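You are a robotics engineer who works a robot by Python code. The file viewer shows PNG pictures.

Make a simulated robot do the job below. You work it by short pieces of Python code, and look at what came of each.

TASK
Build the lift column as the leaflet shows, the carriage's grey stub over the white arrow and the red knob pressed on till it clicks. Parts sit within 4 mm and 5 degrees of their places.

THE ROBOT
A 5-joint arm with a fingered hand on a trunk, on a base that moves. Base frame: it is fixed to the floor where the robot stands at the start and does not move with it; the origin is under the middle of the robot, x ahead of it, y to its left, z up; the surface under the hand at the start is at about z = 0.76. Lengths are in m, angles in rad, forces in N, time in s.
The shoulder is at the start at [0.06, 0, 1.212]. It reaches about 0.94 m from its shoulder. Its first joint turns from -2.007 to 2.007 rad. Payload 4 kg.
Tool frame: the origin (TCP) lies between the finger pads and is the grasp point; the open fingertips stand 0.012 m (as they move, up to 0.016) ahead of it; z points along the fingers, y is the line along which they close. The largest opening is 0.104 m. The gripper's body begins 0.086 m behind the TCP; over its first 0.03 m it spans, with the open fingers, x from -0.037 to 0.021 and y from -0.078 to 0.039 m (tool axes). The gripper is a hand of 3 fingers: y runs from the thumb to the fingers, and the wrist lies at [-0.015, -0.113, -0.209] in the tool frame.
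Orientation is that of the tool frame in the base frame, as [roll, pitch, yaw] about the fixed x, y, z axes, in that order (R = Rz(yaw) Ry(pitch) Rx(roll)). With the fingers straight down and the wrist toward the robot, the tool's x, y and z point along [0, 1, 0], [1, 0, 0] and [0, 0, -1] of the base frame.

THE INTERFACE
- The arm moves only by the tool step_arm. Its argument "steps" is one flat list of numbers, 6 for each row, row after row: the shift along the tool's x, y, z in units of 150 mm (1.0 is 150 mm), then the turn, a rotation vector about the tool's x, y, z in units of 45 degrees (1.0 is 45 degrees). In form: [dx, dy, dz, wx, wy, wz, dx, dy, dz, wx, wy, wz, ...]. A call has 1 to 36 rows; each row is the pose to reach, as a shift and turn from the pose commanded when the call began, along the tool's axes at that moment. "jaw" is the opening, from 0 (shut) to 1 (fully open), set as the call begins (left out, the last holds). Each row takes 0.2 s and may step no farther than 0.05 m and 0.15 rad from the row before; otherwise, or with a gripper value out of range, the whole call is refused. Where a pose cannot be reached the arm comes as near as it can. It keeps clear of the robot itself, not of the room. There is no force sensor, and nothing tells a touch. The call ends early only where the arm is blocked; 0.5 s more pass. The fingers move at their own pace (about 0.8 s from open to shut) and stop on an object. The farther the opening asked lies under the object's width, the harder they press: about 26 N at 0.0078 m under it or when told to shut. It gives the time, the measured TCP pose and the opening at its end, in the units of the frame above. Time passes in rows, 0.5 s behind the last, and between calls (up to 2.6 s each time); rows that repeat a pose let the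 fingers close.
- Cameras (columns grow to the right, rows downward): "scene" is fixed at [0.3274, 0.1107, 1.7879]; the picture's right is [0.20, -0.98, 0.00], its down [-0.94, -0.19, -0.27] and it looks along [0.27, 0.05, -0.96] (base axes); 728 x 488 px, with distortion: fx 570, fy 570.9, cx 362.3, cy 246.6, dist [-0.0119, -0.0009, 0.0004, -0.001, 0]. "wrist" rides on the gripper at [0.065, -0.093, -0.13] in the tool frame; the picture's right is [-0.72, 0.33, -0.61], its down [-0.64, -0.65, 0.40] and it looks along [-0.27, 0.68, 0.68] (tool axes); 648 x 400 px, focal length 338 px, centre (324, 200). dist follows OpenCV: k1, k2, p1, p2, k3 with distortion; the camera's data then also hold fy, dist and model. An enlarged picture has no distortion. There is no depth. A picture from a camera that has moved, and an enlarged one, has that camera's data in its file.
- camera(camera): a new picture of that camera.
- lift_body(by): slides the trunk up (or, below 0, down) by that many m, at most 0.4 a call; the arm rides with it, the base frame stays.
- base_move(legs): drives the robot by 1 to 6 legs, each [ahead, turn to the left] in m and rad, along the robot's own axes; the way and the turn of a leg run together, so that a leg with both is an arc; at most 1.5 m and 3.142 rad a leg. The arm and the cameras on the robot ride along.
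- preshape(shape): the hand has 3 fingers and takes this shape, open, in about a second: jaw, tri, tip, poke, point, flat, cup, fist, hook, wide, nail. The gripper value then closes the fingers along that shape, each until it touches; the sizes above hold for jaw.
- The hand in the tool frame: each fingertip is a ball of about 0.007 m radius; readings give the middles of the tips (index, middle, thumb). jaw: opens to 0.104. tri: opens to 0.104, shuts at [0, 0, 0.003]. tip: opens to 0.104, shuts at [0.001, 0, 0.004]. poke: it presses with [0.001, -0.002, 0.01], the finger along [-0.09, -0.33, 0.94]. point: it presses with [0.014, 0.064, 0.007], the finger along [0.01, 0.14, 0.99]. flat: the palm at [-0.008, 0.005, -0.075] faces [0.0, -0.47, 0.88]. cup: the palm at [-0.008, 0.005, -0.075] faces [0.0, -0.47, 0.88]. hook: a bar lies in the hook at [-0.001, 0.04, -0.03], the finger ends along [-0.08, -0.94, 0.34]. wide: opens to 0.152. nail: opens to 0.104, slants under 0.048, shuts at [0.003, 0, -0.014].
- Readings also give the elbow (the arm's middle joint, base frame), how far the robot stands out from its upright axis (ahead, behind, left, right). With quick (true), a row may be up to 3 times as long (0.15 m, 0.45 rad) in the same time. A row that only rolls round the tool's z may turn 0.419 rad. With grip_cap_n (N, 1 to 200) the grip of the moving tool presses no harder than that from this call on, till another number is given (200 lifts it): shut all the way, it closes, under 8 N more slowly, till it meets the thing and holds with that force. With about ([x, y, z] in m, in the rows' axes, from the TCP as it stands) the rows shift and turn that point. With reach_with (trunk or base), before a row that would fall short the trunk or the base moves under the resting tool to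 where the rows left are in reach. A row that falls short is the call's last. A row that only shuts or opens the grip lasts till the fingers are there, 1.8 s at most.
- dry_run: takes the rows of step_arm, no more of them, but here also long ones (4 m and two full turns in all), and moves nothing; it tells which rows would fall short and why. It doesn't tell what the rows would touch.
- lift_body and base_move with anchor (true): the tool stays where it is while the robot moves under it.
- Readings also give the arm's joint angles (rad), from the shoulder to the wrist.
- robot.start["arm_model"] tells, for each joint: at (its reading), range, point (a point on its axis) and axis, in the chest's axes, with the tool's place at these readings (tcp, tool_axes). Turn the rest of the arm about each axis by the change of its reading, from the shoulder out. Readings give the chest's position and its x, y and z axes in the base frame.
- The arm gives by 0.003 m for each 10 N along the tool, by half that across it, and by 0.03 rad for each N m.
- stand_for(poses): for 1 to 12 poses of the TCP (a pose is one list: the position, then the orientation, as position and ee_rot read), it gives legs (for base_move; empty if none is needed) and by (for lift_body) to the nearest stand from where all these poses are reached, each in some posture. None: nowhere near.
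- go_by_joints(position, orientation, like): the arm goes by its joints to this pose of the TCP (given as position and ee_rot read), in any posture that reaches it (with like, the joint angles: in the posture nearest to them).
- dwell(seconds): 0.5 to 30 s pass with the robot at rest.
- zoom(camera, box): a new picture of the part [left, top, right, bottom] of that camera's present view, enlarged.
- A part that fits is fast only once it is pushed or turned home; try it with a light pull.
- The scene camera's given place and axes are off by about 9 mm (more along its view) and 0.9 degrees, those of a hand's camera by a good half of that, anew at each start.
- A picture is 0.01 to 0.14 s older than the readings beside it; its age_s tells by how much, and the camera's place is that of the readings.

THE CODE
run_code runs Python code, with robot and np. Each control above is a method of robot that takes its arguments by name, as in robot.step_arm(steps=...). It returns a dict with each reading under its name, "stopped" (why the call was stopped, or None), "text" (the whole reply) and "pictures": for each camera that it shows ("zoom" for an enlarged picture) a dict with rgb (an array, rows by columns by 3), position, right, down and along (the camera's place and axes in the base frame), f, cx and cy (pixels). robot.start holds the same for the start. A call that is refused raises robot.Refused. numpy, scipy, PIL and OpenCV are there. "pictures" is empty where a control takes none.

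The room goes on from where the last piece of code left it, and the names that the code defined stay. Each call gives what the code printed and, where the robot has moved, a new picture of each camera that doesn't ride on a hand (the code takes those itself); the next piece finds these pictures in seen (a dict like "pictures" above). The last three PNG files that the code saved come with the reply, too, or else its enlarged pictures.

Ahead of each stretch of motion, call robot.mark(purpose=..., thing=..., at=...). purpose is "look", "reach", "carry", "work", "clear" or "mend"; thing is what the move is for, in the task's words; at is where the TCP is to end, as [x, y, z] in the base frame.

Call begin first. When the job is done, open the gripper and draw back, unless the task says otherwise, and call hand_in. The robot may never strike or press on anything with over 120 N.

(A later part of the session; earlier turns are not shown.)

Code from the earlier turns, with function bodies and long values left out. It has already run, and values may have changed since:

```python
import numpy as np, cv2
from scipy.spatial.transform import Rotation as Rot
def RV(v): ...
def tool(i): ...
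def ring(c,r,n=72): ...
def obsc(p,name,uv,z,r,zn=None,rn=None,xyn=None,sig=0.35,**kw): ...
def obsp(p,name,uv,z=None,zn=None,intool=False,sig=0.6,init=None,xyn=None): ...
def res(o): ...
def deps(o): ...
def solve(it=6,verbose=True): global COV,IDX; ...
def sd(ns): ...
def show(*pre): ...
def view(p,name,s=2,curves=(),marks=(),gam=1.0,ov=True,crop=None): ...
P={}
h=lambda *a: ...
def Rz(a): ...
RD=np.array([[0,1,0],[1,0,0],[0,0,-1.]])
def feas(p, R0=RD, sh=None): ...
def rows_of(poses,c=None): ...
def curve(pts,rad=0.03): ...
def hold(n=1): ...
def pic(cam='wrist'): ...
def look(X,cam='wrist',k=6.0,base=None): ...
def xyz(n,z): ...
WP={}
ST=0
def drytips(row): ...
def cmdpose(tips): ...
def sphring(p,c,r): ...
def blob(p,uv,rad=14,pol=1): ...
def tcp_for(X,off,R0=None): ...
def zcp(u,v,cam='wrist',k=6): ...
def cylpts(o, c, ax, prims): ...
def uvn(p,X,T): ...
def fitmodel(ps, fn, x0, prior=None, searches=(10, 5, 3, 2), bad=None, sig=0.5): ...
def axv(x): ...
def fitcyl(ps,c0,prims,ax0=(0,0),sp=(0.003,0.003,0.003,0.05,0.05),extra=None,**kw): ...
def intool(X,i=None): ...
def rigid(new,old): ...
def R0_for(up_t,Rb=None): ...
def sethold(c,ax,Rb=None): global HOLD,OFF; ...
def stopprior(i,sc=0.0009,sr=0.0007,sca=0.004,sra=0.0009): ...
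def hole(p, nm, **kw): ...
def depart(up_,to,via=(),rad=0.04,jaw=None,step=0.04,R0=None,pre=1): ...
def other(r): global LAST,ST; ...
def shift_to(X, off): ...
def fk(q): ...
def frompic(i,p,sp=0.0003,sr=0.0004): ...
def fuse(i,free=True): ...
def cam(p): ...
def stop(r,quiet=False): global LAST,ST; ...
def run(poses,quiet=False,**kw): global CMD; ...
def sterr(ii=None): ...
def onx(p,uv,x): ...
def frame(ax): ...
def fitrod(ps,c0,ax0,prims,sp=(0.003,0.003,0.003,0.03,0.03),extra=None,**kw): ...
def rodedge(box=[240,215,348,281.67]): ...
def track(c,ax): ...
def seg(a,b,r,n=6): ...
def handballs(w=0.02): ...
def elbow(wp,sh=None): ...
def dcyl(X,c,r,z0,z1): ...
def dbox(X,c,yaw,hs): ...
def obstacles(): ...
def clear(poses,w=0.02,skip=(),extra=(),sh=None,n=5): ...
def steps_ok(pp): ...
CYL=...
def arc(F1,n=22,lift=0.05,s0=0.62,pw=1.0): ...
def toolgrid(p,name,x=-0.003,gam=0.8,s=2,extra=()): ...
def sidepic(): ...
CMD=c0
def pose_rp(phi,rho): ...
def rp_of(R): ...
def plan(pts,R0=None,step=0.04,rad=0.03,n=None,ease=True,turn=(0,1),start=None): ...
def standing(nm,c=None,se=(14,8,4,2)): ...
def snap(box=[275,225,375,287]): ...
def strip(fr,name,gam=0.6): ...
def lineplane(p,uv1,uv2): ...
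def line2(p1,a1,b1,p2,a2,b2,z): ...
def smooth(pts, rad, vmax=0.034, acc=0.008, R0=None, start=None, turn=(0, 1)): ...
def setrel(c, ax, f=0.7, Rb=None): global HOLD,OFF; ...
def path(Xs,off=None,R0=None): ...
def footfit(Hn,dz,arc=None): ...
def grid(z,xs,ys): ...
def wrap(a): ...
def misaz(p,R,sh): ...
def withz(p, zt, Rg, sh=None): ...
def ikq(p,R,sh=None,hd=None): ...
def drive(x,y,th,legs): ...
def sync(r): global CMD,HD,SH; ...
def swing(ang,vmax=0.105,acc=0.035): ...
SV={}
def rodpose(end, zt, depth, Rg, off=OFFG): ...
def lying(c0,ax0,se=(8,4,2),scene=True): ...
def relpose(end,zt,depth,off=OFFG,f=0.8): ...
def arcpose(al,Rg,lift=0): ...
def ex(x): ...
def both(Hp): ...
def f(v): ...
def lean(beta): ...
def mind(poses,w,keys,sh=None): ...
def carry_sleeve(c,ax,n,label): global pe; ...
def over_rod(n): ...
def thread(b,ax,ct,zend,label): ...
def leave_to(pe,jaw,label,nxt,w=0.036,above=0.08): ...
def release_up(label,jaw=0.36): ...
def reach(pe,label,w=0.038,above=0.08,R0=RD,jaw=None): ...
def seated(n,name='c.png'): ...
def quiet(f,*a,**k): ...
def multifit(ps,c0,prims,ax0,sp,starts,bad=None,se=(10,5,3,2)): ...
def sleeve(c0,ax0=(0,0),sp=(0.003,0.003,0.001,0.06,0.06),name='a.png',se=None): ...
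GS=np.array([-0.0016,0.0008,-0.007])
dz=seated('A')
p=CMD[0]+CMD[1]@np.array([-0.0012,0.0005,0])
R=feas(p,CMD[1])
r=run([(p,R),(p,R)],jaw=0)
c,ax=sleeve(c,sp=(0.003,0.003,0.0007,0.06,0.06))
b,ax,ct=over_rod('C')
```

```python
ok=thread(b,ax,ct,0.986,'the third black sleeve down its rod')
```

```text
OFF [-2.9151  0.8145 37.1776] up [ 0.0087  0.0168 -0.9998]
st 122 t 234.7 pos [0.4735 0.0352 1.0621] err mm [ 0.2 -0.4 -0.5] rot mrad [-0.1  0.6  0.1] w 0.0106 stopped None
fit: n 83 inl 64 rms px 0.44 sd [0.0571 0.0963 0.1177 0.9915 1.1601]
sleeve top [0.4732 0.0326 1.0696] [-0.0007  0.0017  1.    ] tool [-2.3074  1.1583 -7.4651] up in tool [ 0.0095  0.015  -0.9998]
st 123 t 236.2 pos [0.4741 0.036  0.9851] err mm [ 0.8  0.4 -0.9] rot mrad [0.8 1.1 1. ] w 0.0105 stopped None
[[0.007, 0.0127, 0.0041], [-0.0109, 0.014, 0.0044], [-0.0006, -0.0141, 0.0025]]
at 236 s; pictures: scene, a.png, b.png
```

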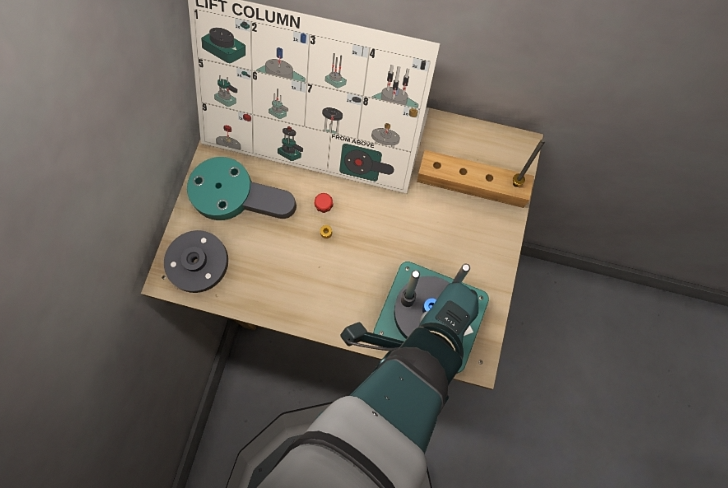

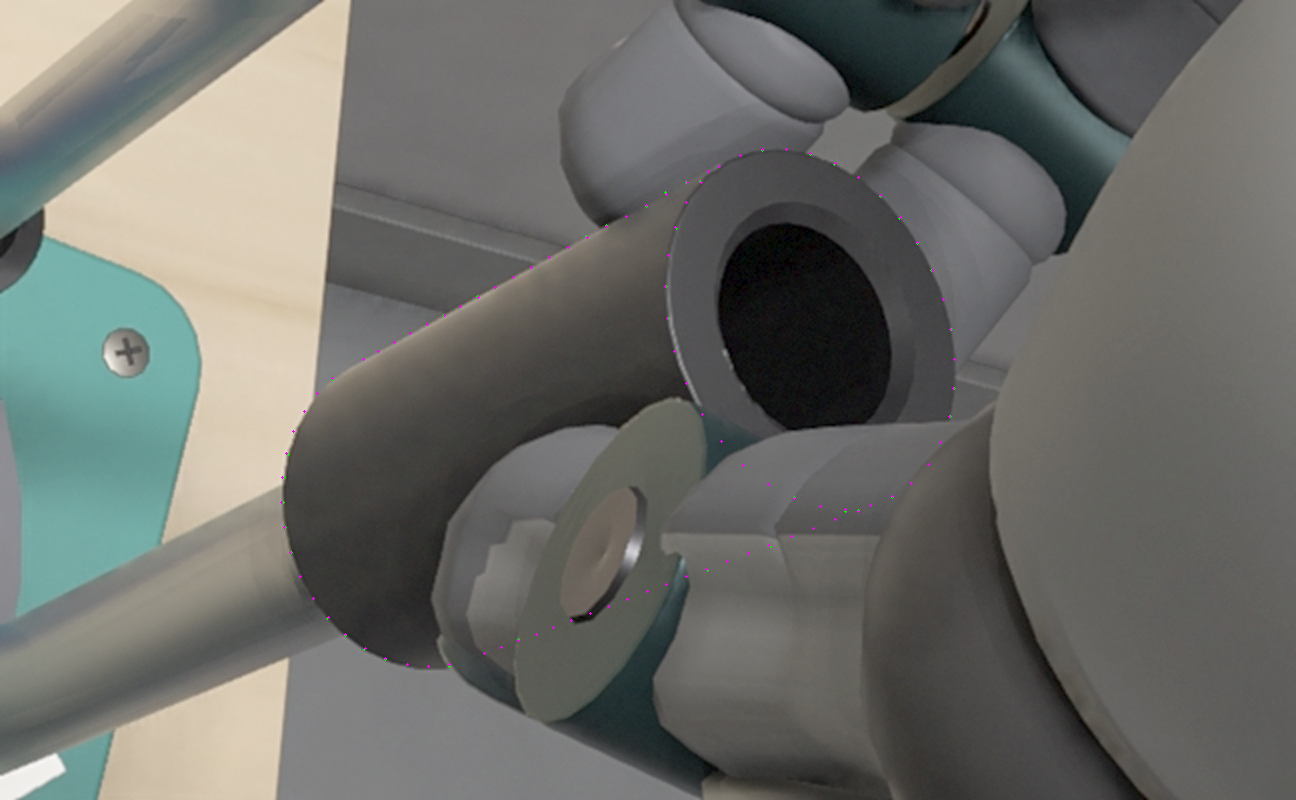

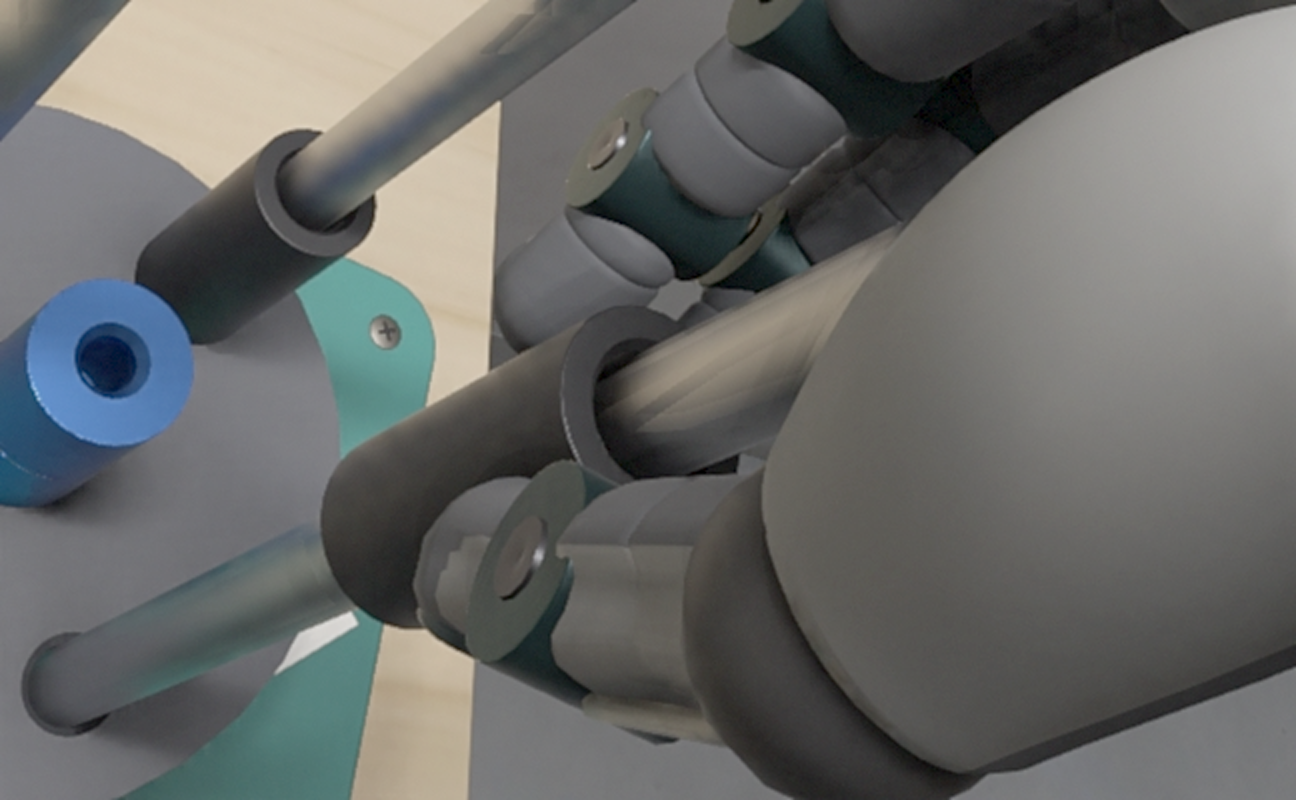

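```python
r=release_up('the third black sleeve, on its rod'); dz=seated('C')
CC=(xyz('cA',0)+xyz('cB',0)+xyz('cC',0))/3
ang=np.mean([wrap(np.arctan2(*(xyz(n,0)-CC)[1::-1])+k*2*np.pi/3) for k,n in enumerate(('cA','cB','cC'))]); print(CC,np.degrees(ang))
def stubpts(c,a,w=0.022,L=0.150,z=0.79):
    u=-np.array([np.cos(a),np.sin(a),0]); v=np.array([-u[1],u[0],0]); o=np.r_[c[:2],z]
    return np.array([o+u*s+v*w*k for k in (-1,1) for s in np.arange(0.054,L-w,0.003)]+[o+u*(L-w+w*np.cos(t))+v*w*np.sin(t) for t in np.linspace(-np.pi/2,np.pi/2,20)])
cur=[stubpts(CC,ang),stubpts(CC,ang,z=0.7625),ring(np.r_[CC[:2],0.7915],0.058,120),ring(np.r_[CC[:2],0.7615],0.058,120)]
view(SV['s_car'],'a.png',2,curves=cur,gam=0.7); view(SV['knob_side'],'b.png',2,curves=cur,gam=0.7)
```

```text
st 124 t 238.9 pos [0.4743 0.0352 1.0614] err mm [ 1.1 -0.4 -0.6] rot mrad [-0.4  0.3  0.8] w 0.0379 stopped None
fit: n 78 inl 72 rms px 0.30 sd [0.0624 0.1151 0.3914 0.7303 0.743 ]
seat C [0.9279 0.9921 1.3193]
[0.6878 0.467  0.    ] 85.09894740352398
at 239 s; pictures: scene, c.png, a.png, b.png
```

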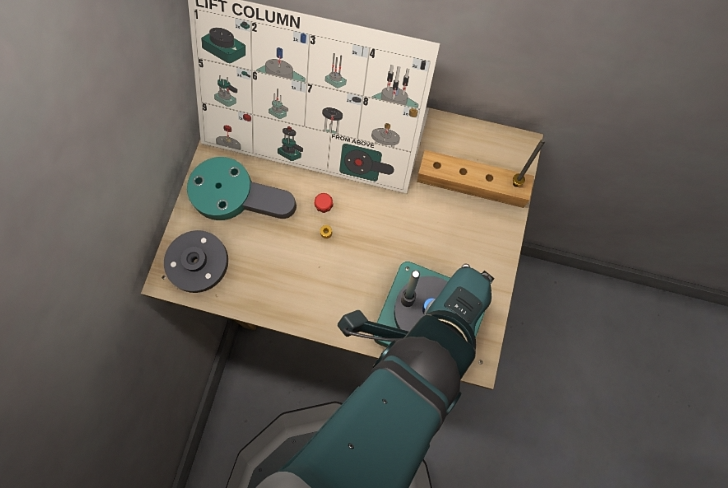

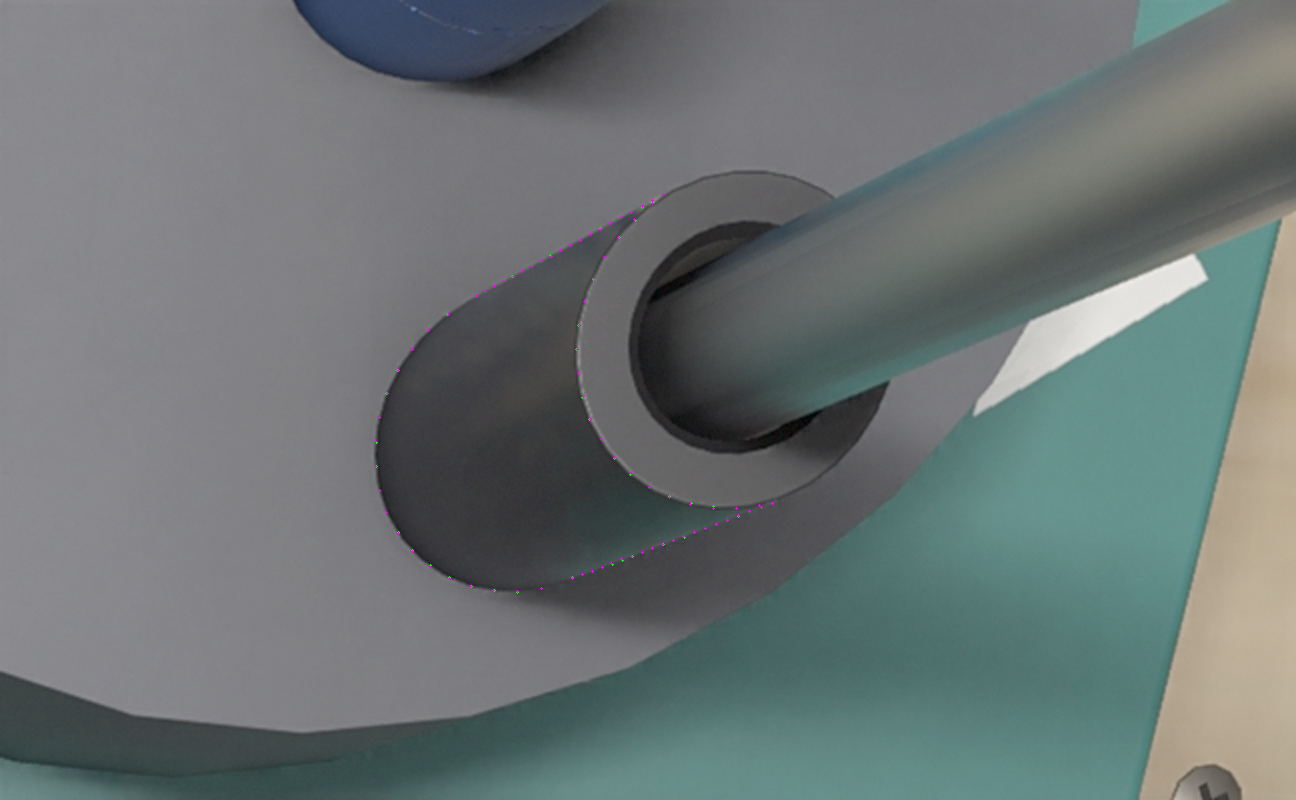

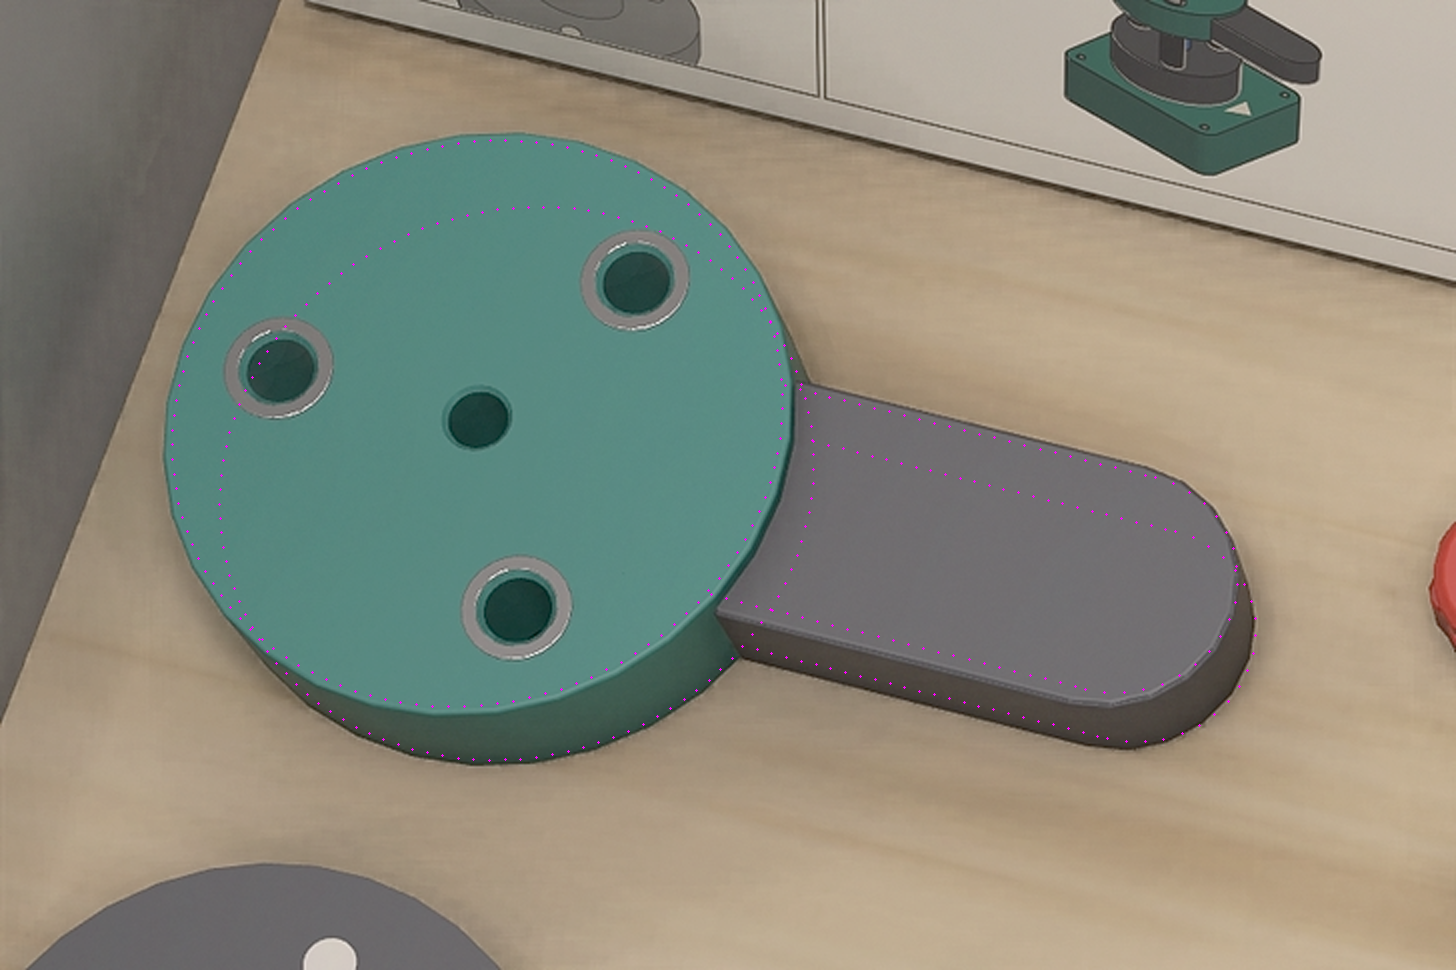

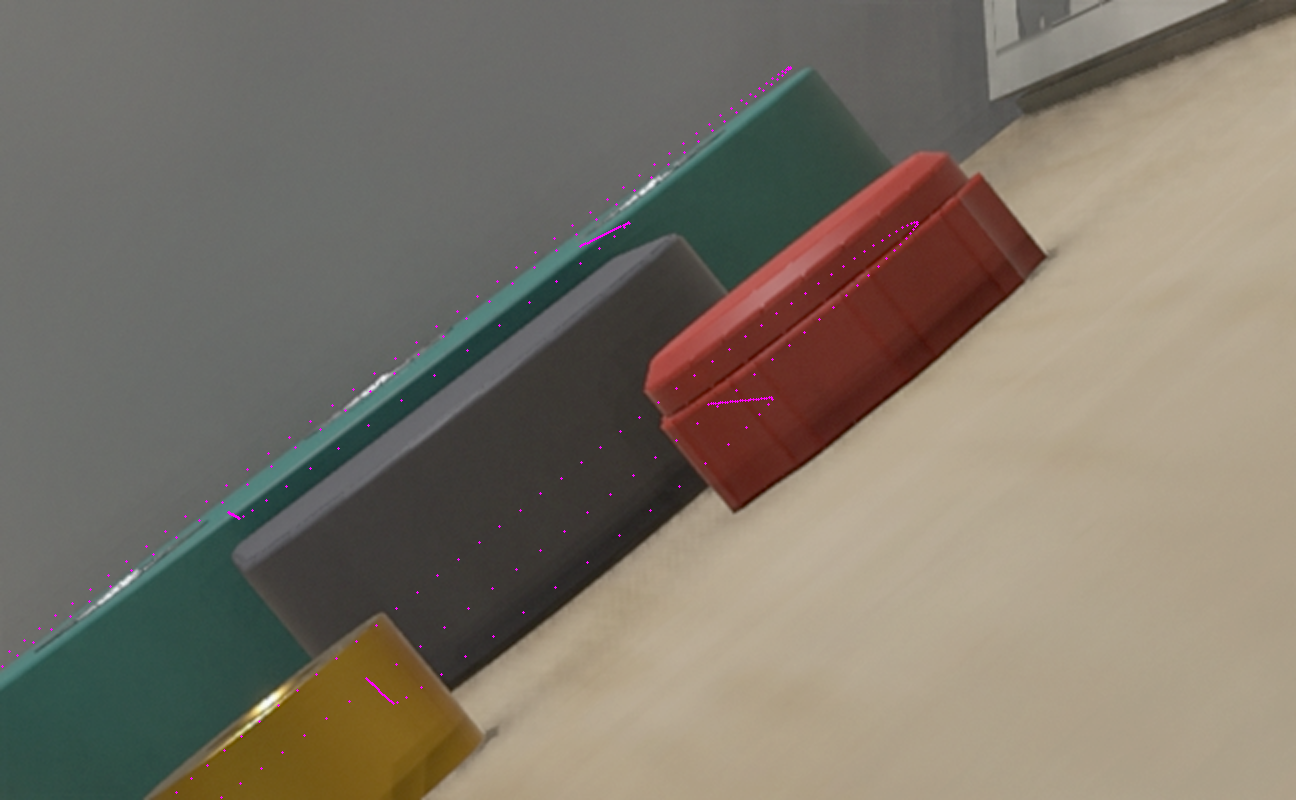

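```python
CYL['car']=([0.6878,0.467],0.060,0.76,0.7915)
for n in 'ABC': CYL['sl'+n]=(xyz('H'+n,0),0.011,0.8,0.895)
us=-np.array([np.cos(ang),np.sin(ang),0])
pg=np.r_[(CC+us*0.068)[:2],0.7775]
def pinch_az(R): return np.arctan2(R[1,1],R[0,1])
from scipy.optimize import brentq
beta=brentq(lambda b:wrap(pinch_az(feas(pg,lean(b)))-(ang-np.pi/2)),-0.6,0.6); Rg=feas(pg,lean(beta)); print(np.degrees(beta),Rg)
for t in ([0.006,0.031,0.004],[-0.011,0.031,0.004],[0,-0.031,0.0035]):
    X=pg+Rg@np.array(t); print(X,'s',(X-CC)@us,'rim gap',np.hypot(*(X-CC)[:2])-0.067)
p0=CMD[0].copy()
pp=smooth([p0+[0.01,0.02,0.010],np.array([0.56,0.18,1.075]),pg+[-0.003,-0.012,0.09],pg+[0,0,0.035]],[0.02,0.1,0.04],vmax=0.045,acc=0.012,R0=lean(beta),turn=(0.15,0.85))
print(len(pp),steps_ok(pp)); clear(pp,0.064,n=7); clear([(pg,Rg)],0.064); clear([(pg,Rg)],0.046)
print(robot.dry_run(steps=rows_of(pp))['text'])
```

```text
13.81466382587049 [[ 0.083   0.9963  0.0204]
 [ 0.9675 -0.0854  0.2379]
 [ 0.2388  0.     -0.9711]]
[0.7135 0.4034 0.775 ] s 0.061218432824925666 rim gap 0.001619942564388202
[0.7121 0.3869 0.771 ] s 0.07772667722067726 rim gap 0.016680561373399905
[0.6512 0.4027 0.7741] s 0.06716426302049798 rim gap 0.006973226420689746
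16 (np.float64(0.042685370322046536), np.float64(0.07337807937353603))
clear [(('fing', 'car'), 14, 15), (('thumb', 'car'), 17, 15), (('fing', 'rodB'), 28, 0), (('fing', 'rodA'), 30, 2), (('fing', 'rodC'), 34, 0), (('fing', 'table'), 37, 15), (('thumb', 'rodC'), 37, 0)]
clear [(('fing', 'table'), 2, 0), (('fing', 'car'), 5, 0), (('thumb', 'table'), 5, 0), (('thumb', 'car'), 10, 0), (('fing', 'leaflet'), 38, 0)]
clear [(('fing', 'car'), 0, 0), (('fing', 'table'), 2, 0), (('thumb', 'table'), 5, 0), (('thumb', 'car'), 6, 0), (('fing', 'leaflet'), 46, 0)]
every row is in reach
fingertips at the last pose, as now bent (base frame): [[0.709, 0.404, 0.81], [0.707, 0.387, 0.806], [0.655, 0.402, 0.809]]
at 239 s; pictures: scene
```

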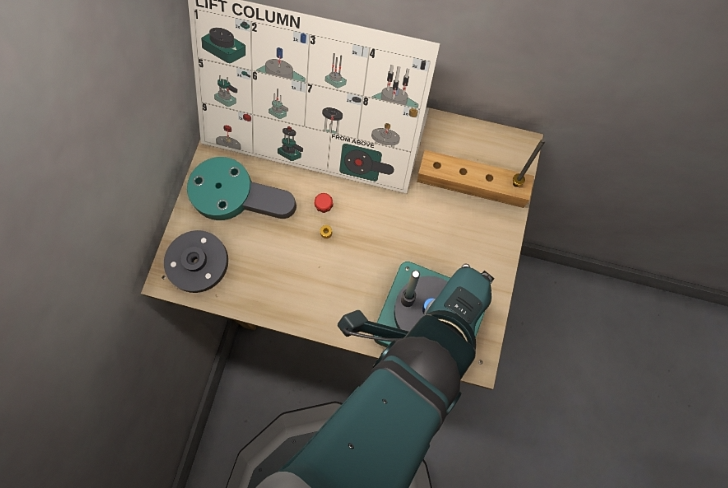

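```python
robot.mark(purpose='reach',thing="the carriage, by its grey stub",at=[float(x) for x in pg])
r=run(pp,jaw=0.64); print(r['fingertips'])
# carriage model: origin at the middle of its underside, x toward bush A (the stub along -x)
def carpts(o,c,Rm,rim=True):
    X=[];T=[]
    def circ(cx,cy,z,r,n,a0=0,a1=2*np.pi):
        for t in np.linspace(a0,a1,n,endpoint=False): X.append([cx+r*np.cos(t),cy+r*np.sin(t),z]); T.append([-np.sin(t),np.cos(t),0])
    for k in range(3): circ(0.04*np.cos(k*2*np.pi/3),0.04*np.sin(k*2*np.pi/3),0.0306,0.0105,36)
    X=np.array(X)@Rm.T+c; T=np.array(T)@Rm.T
    return X,T
def fitcar(ps,c0,R0,sp=(0.004,0.004,0.004,0.1,0.1,0.05),se=(12,6,3,2),bad=None):
    un=lambda x:(c0+x[:3],RV(x[3:])@R0)
    fn=lambda x,p:carpts(None,*un(x))
    x=fitmodel(ps,fn,np.zeros(6),lambda x:x/np.array(sp),searches=se,bad=bad); c,Rm=un(x)
    print('carriage',c,'yaw %.2f'%np.degrees(np.arctan2(Rm[1,0],Rm[0,0])),'up',Rm[:,2],'droop deg %.2f side %.2f'%(np.degrees(-np.arcsin(Rm[2,0])),np.degrees(np.arcsin(Rm[2,1]))))
    return c,Rm
def carcurves(c,Rm): return [carpts(None,c,Rm)[0],ring([0,0,0.03],0.06,120)@Rm.T+c,stubpts(np.zeros(3),0,0.024,0.15,0.024)@Rm.T+c]
cc=np.r_[CC[:2],P['cr.z']-0.0306]; Rc_=Rz(ang)
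w=look(cc+[0,0,0.03],'wrist',2.4); cc,Rc_=fitcar([w],cc,Rc_,sp=(0.003,0.003,0.0007,0.002,0.002,0.02))
view(w,'a.png',2,curves=carcurves(cc,Rc_),gam=0.7); view(WP,'b.png',2,curves=carcurves(cc,Rc_),gam=0.7)
```

```text
st 125 t 242.6 pos [0.6819 0.3998 0.8126] err mm [-0.2  0.5  0.1] rot mrad [-0.8  2.3  1.4] w 0.0664 stopped None
[[0.0062, 0.0395, 0.0041], [-0.0113, 0.0393, 0.0037], [0.0002, -0.0419, 0.0023]]
fit: n 93 inl 84 rms px 0.29 sd [0.0856 0.0457 0.1017 1.3044 1.4355 0.7449]
carriage [0.6881 0.4672 0.7611] yaw 85.09 up [-0.0044 -0.0005  1.    ] droop deg -0.05 side -0.25
at 243 s; pictures: scene, a.png, b.png
```

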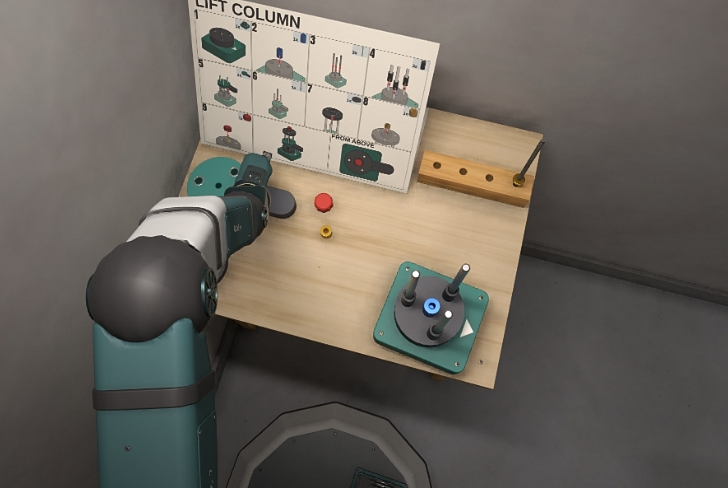

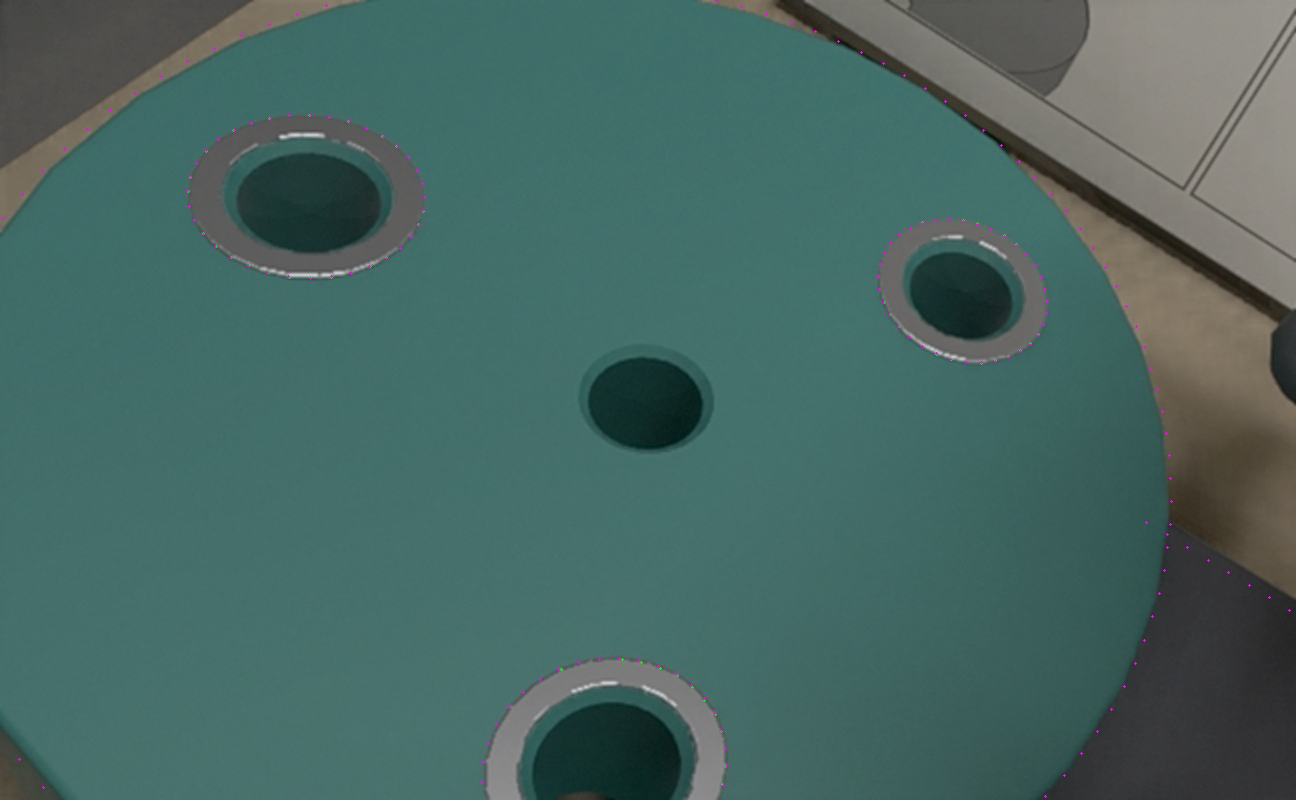

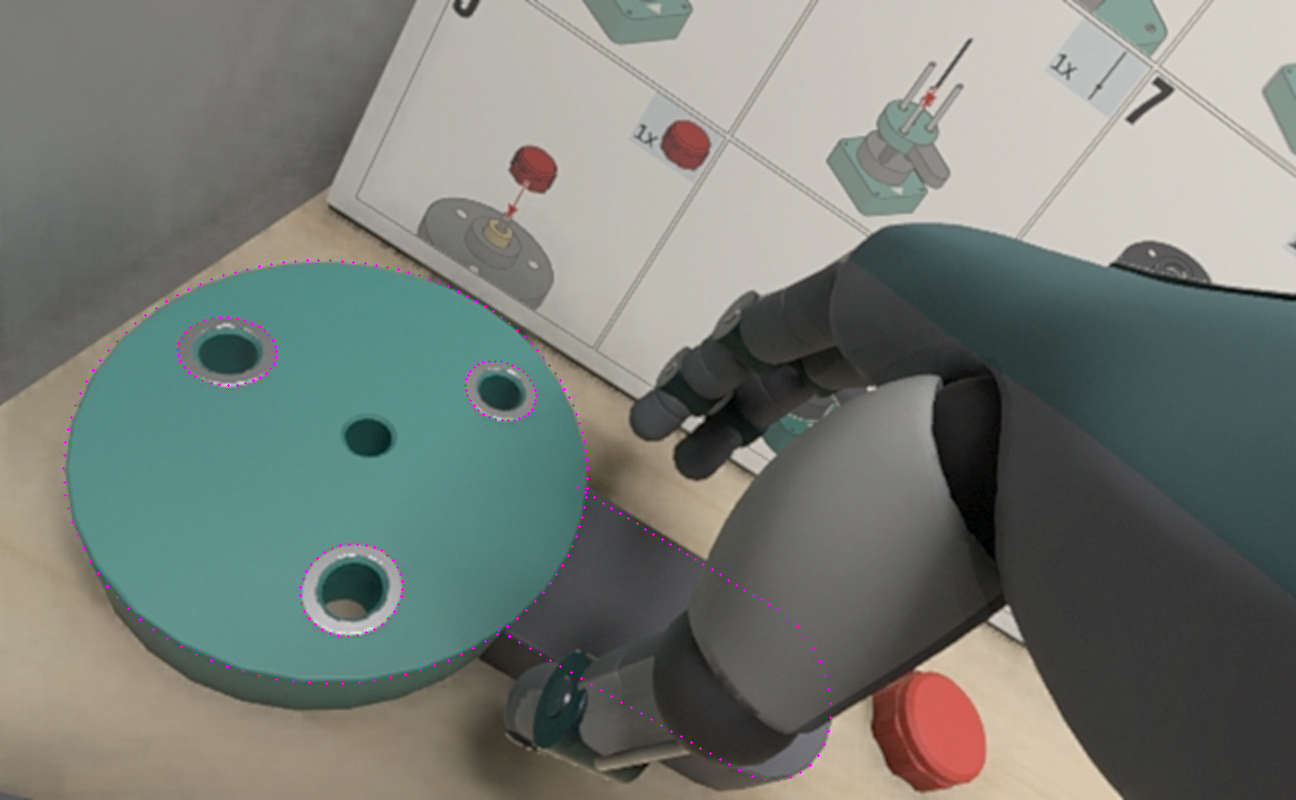

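```python
pg=np.r_[(cc+us*0.0683)[:2],0.7785]+Rg[:,1]*0.0008
pp=[(p,feas(p,lean(beta))) for p in (pg+[0,0,0.026],pg+[0,0,0.012],pg+[0,0,0.003],pg)]
r=run(pp)
r=run(hold(1),jaw=0,grip_cap_n=200); print(r['fingertips'])
def car(c,Rm,**k):
    w=look(c+Rm@np.array([0,0,0.03]),'wrist',1.8); c,Rm=fitcar([w],c,Rm,**k); o,R=tool(ST); print('in tool',R.T@(c-o)*1e3,'rot',np.degrees(Rot.from_matrix(R.T@Rm@RREL.T).as_rotvec()))
    view(w,'a.png',2,curves=carcurves(c,Rm),gam=0.7); return c,Rm
RREL=tool(ST)[1].T@Rc_
cc,Rc_=car(cc,Rc_); view(WP,'b.png',2,gam=0.7)
```

```text
st 126 t 243.7 pos [0.6844 0.399  0.7777] err mm [ 1.3 -0.  -0.8] rot mrad [-0.8  1.6  0.3] w 0.0664 stopped None
st 127 t 245.2 pos [0.6843 0.3986 0.7776] err mm [ 1.2 -0.5 -0.9] rot mrad [-0.9  1.9 -0.4] w 0.0447 stopped None
[[0.0064, 0.0276, 0.0033], [-0.0115, 0.028, 0.0036], [-0.0008, -0.0325, 0.0028]]
fit: n 101 inl 90 rms px 0.34 sd [0.1195 0.0637 0.1133 1.5085 1.9786 0.7914]
carriage [0.6886 0.4676 0.7601] yaw 84.85 up [-0.0109 -0.0121  0.9999] droop deg -0.75 side -0.56
in tool [62.9453 -1.6827 33.4064] rot [-0.3577  0.6977  0.1572]
at 245 s; pictures: scene, a.png, b.png
```

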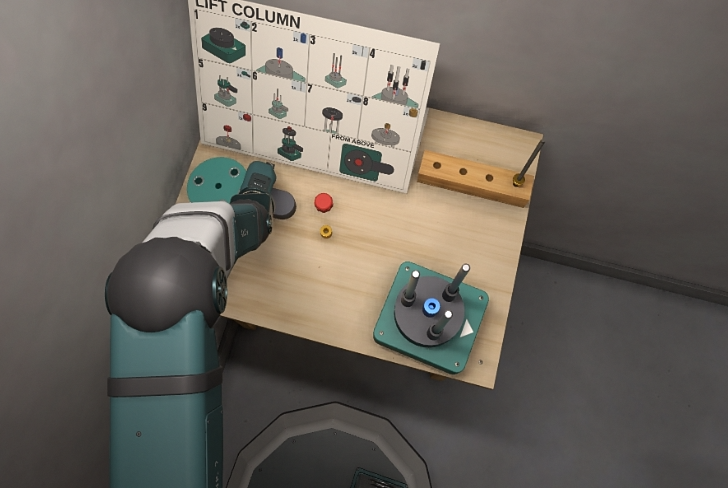

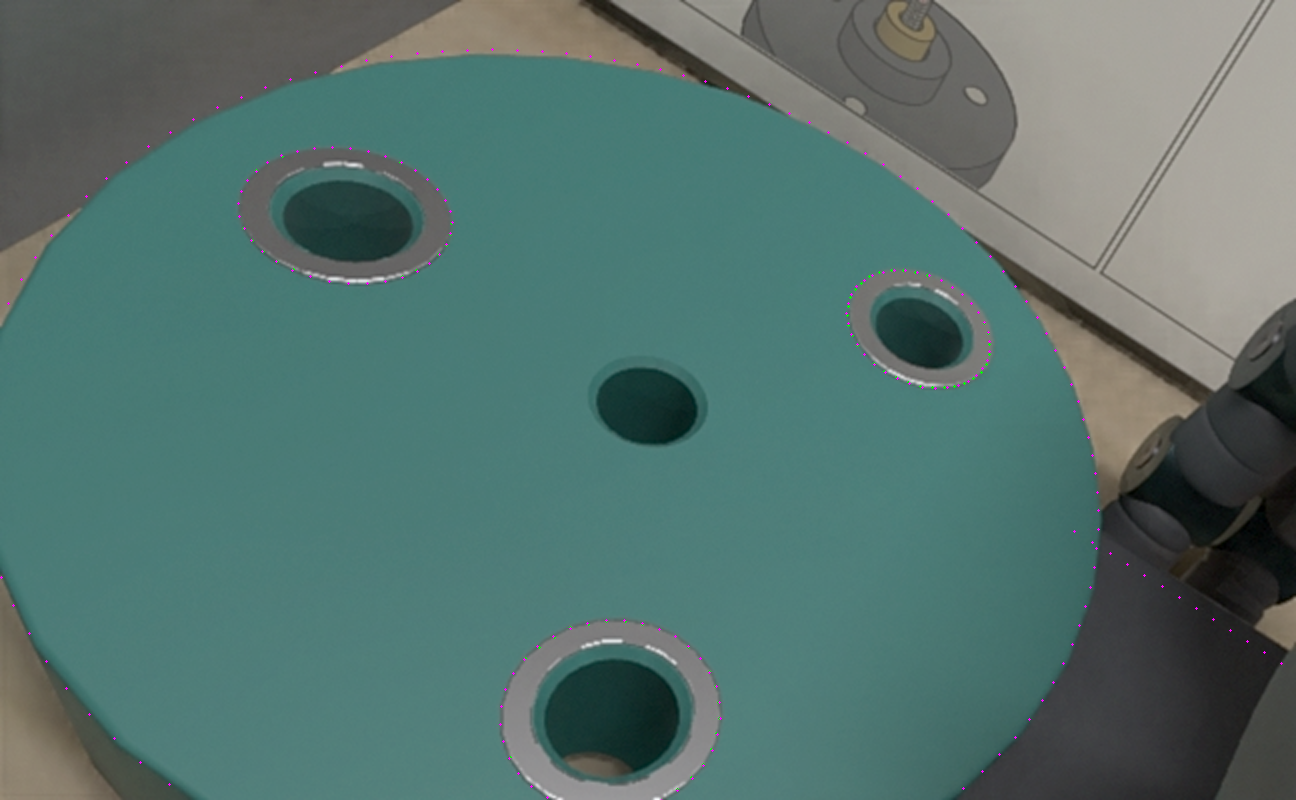

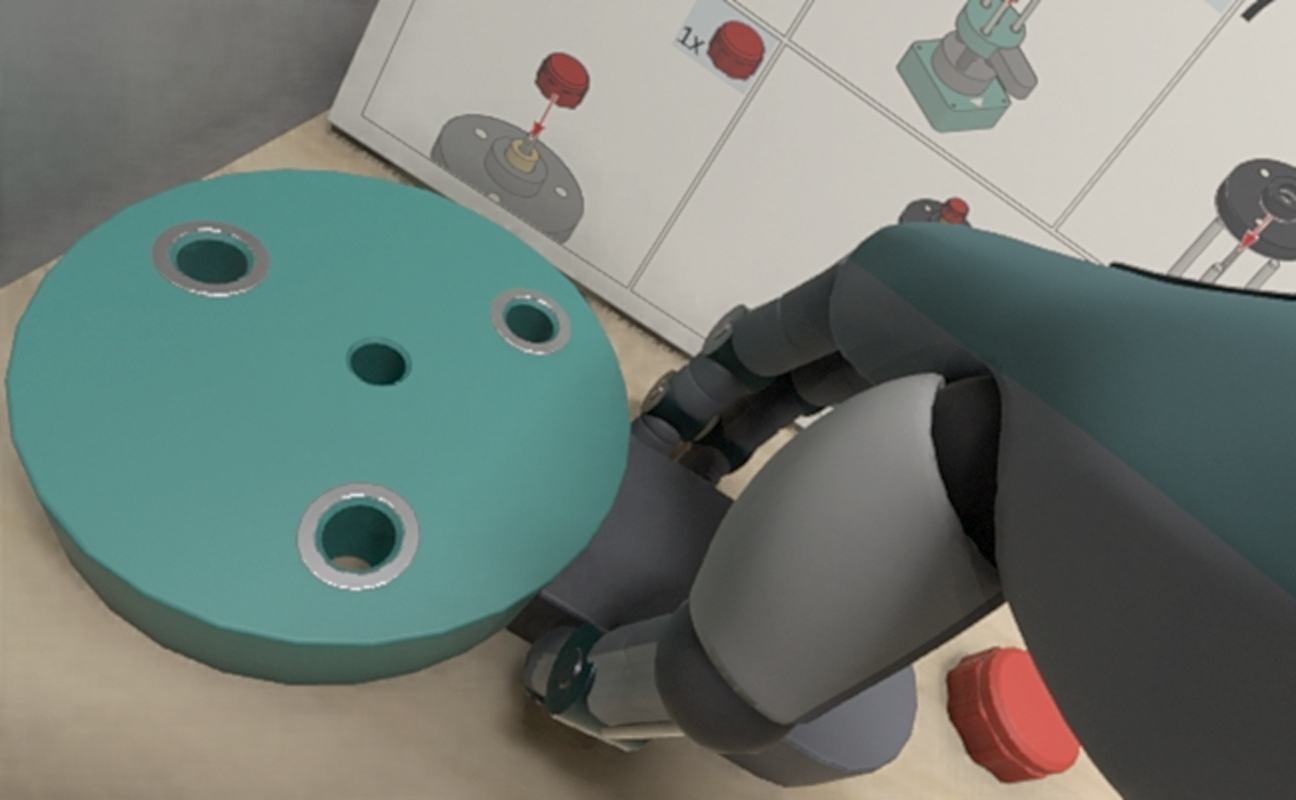

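```python
def carpts(o,c,Rm):
    X=[];T=[]; ol=None if o is None else Rm.T@(o-c)
    def circ(cx,cy,zf,zn,r,n,part=None):
        for t in np.linspace(0,2*np.pi,n,endpoint=False):
            e=np.array([np.cos(t),np.sin(t)]); near=False if ol is None else (ol[:2]-[cx,cy]-r*e)@e>0
            if part=='far' and near or part=='near' and not near: continue
            if r>0.05 and np.cos(t)<-0.85: continue
            X.append([cx+r*e[0],cy+r*e[1],zn if near else zf]); T.append([-e[1],e[0],0])
    for k in range(3): circ(0.04*np.cos(k*2*np.pi/3),0.04*np.sin(k*2*np.pi/3),0.0304,0.0300,0.0105,36)
    circ(0,0,0.0292,0,0.0597,90,'far'); circ(0,0,0,0.0008,0.0597,90,'near')
    return np.array(X)@Rm.T+c,np.array(T)@Rm.T
def fitcar(ps,c0,R0,sp=(0.004,0.004,0.004,0.1,0.1,0.05),se=(12,6,3,2),bad=None):
    un=lambda x:(c0+x[:3],RV(x[3:])@R0)
    L={id(p):[((a-c0)@R0 if k==0 else a@R0) for k,a in enumerate(carpts(cam(p)[0],c0,R0))] for p in ps}
    def fn(x,p):
        c,Rm=un(x); X,T=L[id(p)]; return X@Rm.T+c,T@Rm.T
    x=fitmodel(ps,fn,np.zeros(6),lambda x:x/np.array(sp),searches=se,bad=bad); c,Rm=un(x)
    print('carriage',c,'yaw %.2f'%np.degrees(np.arctan2(Rm[1,0],Rm[0,0])),'droop deg %.2f side %.2f'%(np.degrees(-np.arcsin(Rm[2,0])),np.degrees(np.arcsin(Rm[2,1]))))
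    return c,Rm
def car(c,Rm,extra=(),**k):
    w=look(c+Rm@np.array([0,0,0.03]),'wrist',1.8); w2=look(c+Rm@np.array([-0.01,0.05,0.01]),'wrist',2.5)
    c,Rm=fitcar([w,w2]+list(extra),c,Rm,**k); o,R=tool(ST); print('in tool',R.T@(c-o)*1e3,'rot',np.degrees(Rot.from_matrix(R.T@Rm@RREL.T).as_rotvec()))
    view(w,'a.png',2,curves=[carpts(cam(w)[0],c,Rm)[0]],gam=0.7); return c,Rm
cc,Rc_=car(cc,Rc_,se=(4,2)); RREL=tool(ST)[1].T@Rc_; CREL=intool(cc)
CYL.pop('car')
p0=CMD[0].copy(); pp=[(p0+[0,0,z],CMD[1]) for z in (0.002,0.006,0.011,0.015)]
robot.mark(purpose='carry',thing='the carriage onto the three rods',at=[0.497,-0.022,1.06])
r=run(pp); print(r['fingertips'])
o,R=tool(ST); view(WP,'b.png',2,gam=0.7,curves=carcurves(o+R@CREL,R@RREL))
```

```text
fit: n 209 inl 171 rms px 0.45 sd [0.0306 0.0249 0.0398 0.7451 0.7426 0.5212]
carriage [0.6879 0.467  0.7614] yaw 84.83 droop deg -0.21 side -0.29
in tool [62.6505 -2.337  31.9774] rot [-0.0983  0.1584  0.2431]
st 128 t 247.1 pos [0.6836 0.3993 0.7933] err mm [ 0.5  0.2 -0.2] rot mrad [-2.2  1.1  2.5] w 0.0396 stopped None
[[0.0053, 0.0267, 0.0039], [-0.0115, 0.028, 0.0037], [-0.0008, -0.0325, 0.0028]]
at 247 s; pictures: scene, a.png, b.png
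```

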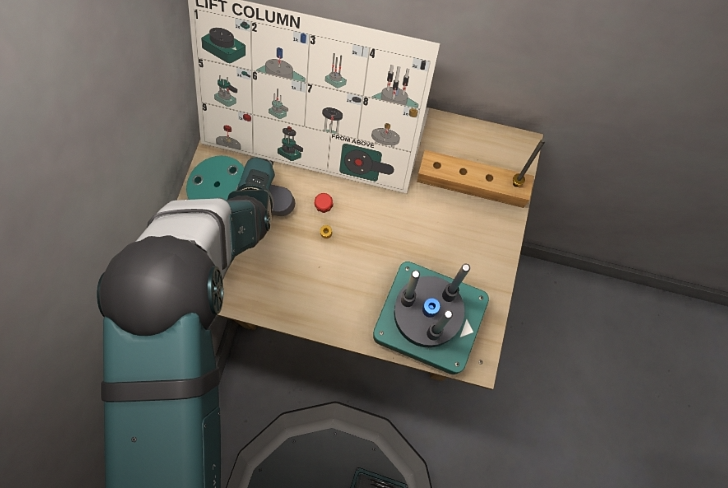

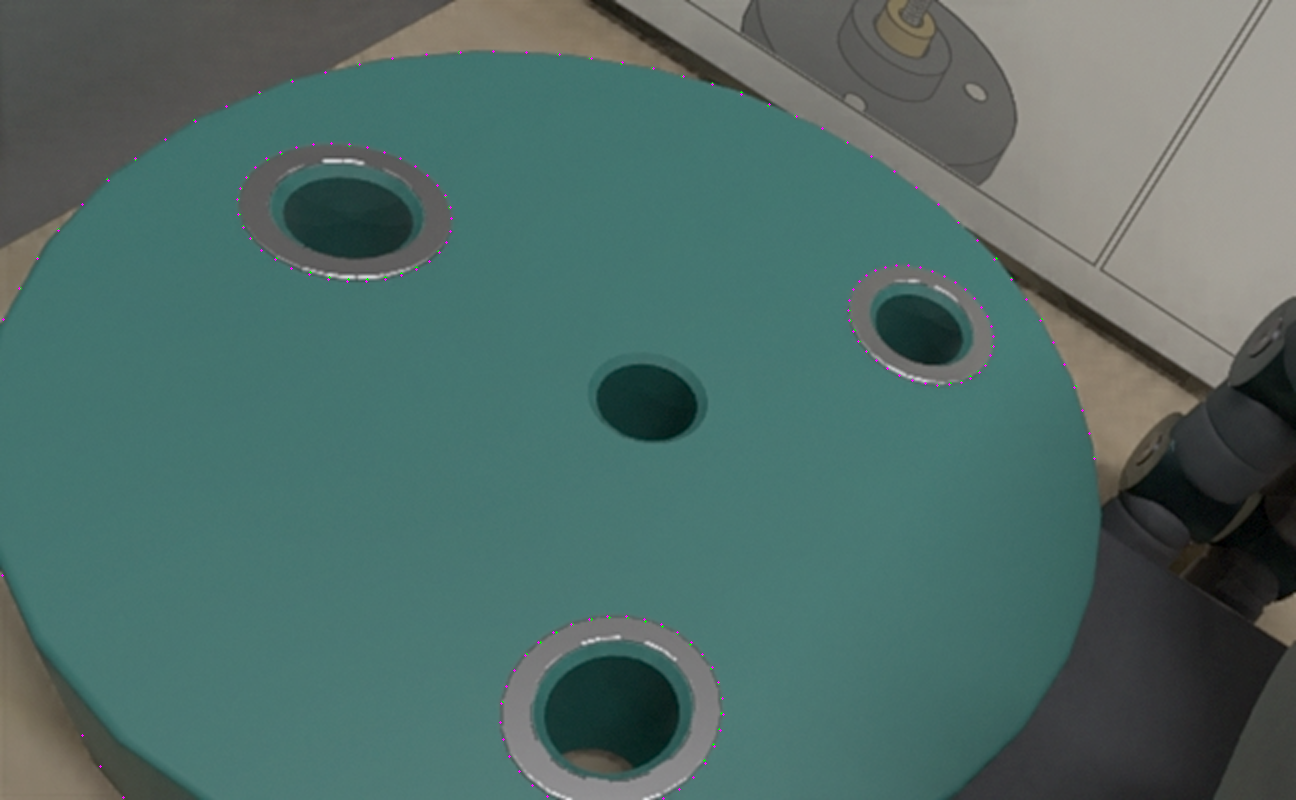

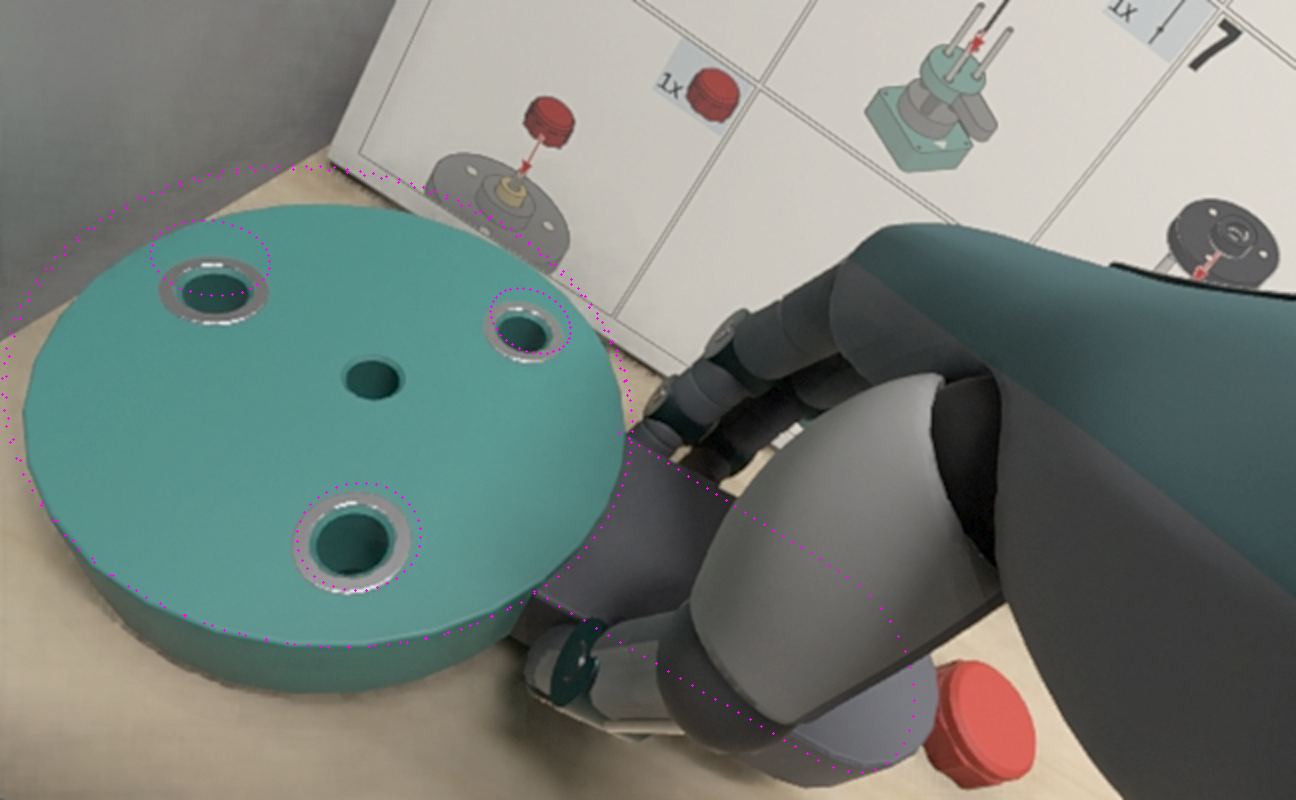

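```python
def drooped(d):
    o,R=tool(ST); Q=RV([0,-d,0]); piv=np.array([0,0,0.0035]); return o+R@(piv+Q@(CREL-piv)),R@Q@RREL
c0,R0_=drooped(np.radians(6.5)); print(c0,np.degrees(-np.arcsin(R0_[2,0])))
cc,Rc_=car(c0,R0_); print('far rim z',(cc+Rc_@np.array([0.06,0,0]))[2])
o,R=tool(ST)
for t in LAST['fingertips']: print(Rc_.T@(o+R@np.array(t)-cc)*1e3)
print(LAST['text'])
```

```text
[0.6868 0.4658 0.7695] 6.367071402773308
fit: n 222 inl 192 rms px 0.36 sd [0.0284 0.0253 0.04   0.6912 0.6692 0.4723]
carriage [0.6873 0.4654 0.7699] yaw 84.43 droop deg 5.84 side -0.17
in tool [58.7244 -1.8085 38.3913] rot [ 0.0767 -5.9715  0.6147]
far rim z 0.7638222577168954
[-61.4883 -29.3791  14.5813]
[-77.3701 -30.8807   9.1515]
[-68.4055  29.735   13.7252]
clock: 247.1
position: [0.6829, 0.3988, 0.7936]
ee_rot: [-3.141, -0.238, 1.487]
width: 0.0396
shape: jaw
fingertips: [[0.0053, 0.0267, 0.0039], [-0.0115, 0.028, 0.0037], [-0.0008, -0.0325, 0.0028]]
joint angles: [1.213, 1.187, 0.0, 1.548, 0.0, -0.276, 0.384]
elbow: [0.3955, 0.309, 1.3042]
joints allow a turn about the tool's z of: [0.0, 0.0]
trunk travel left (down, up): [-0.725, 0.265]
robot x, y, heading: [0.0656, 0.1744, 1.433]
stands out: [0.345, 0.286, 0.326, 0.645]
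chest position: [0.0667, 0.177, 1.2119]
chest axes: [[0.1376, 0.9905, -0.0002], [-0.9905, 0.1376, 0.0003], [0.0003, 0.0002, 1.0]]
at 247 s; pictures: a.png
```

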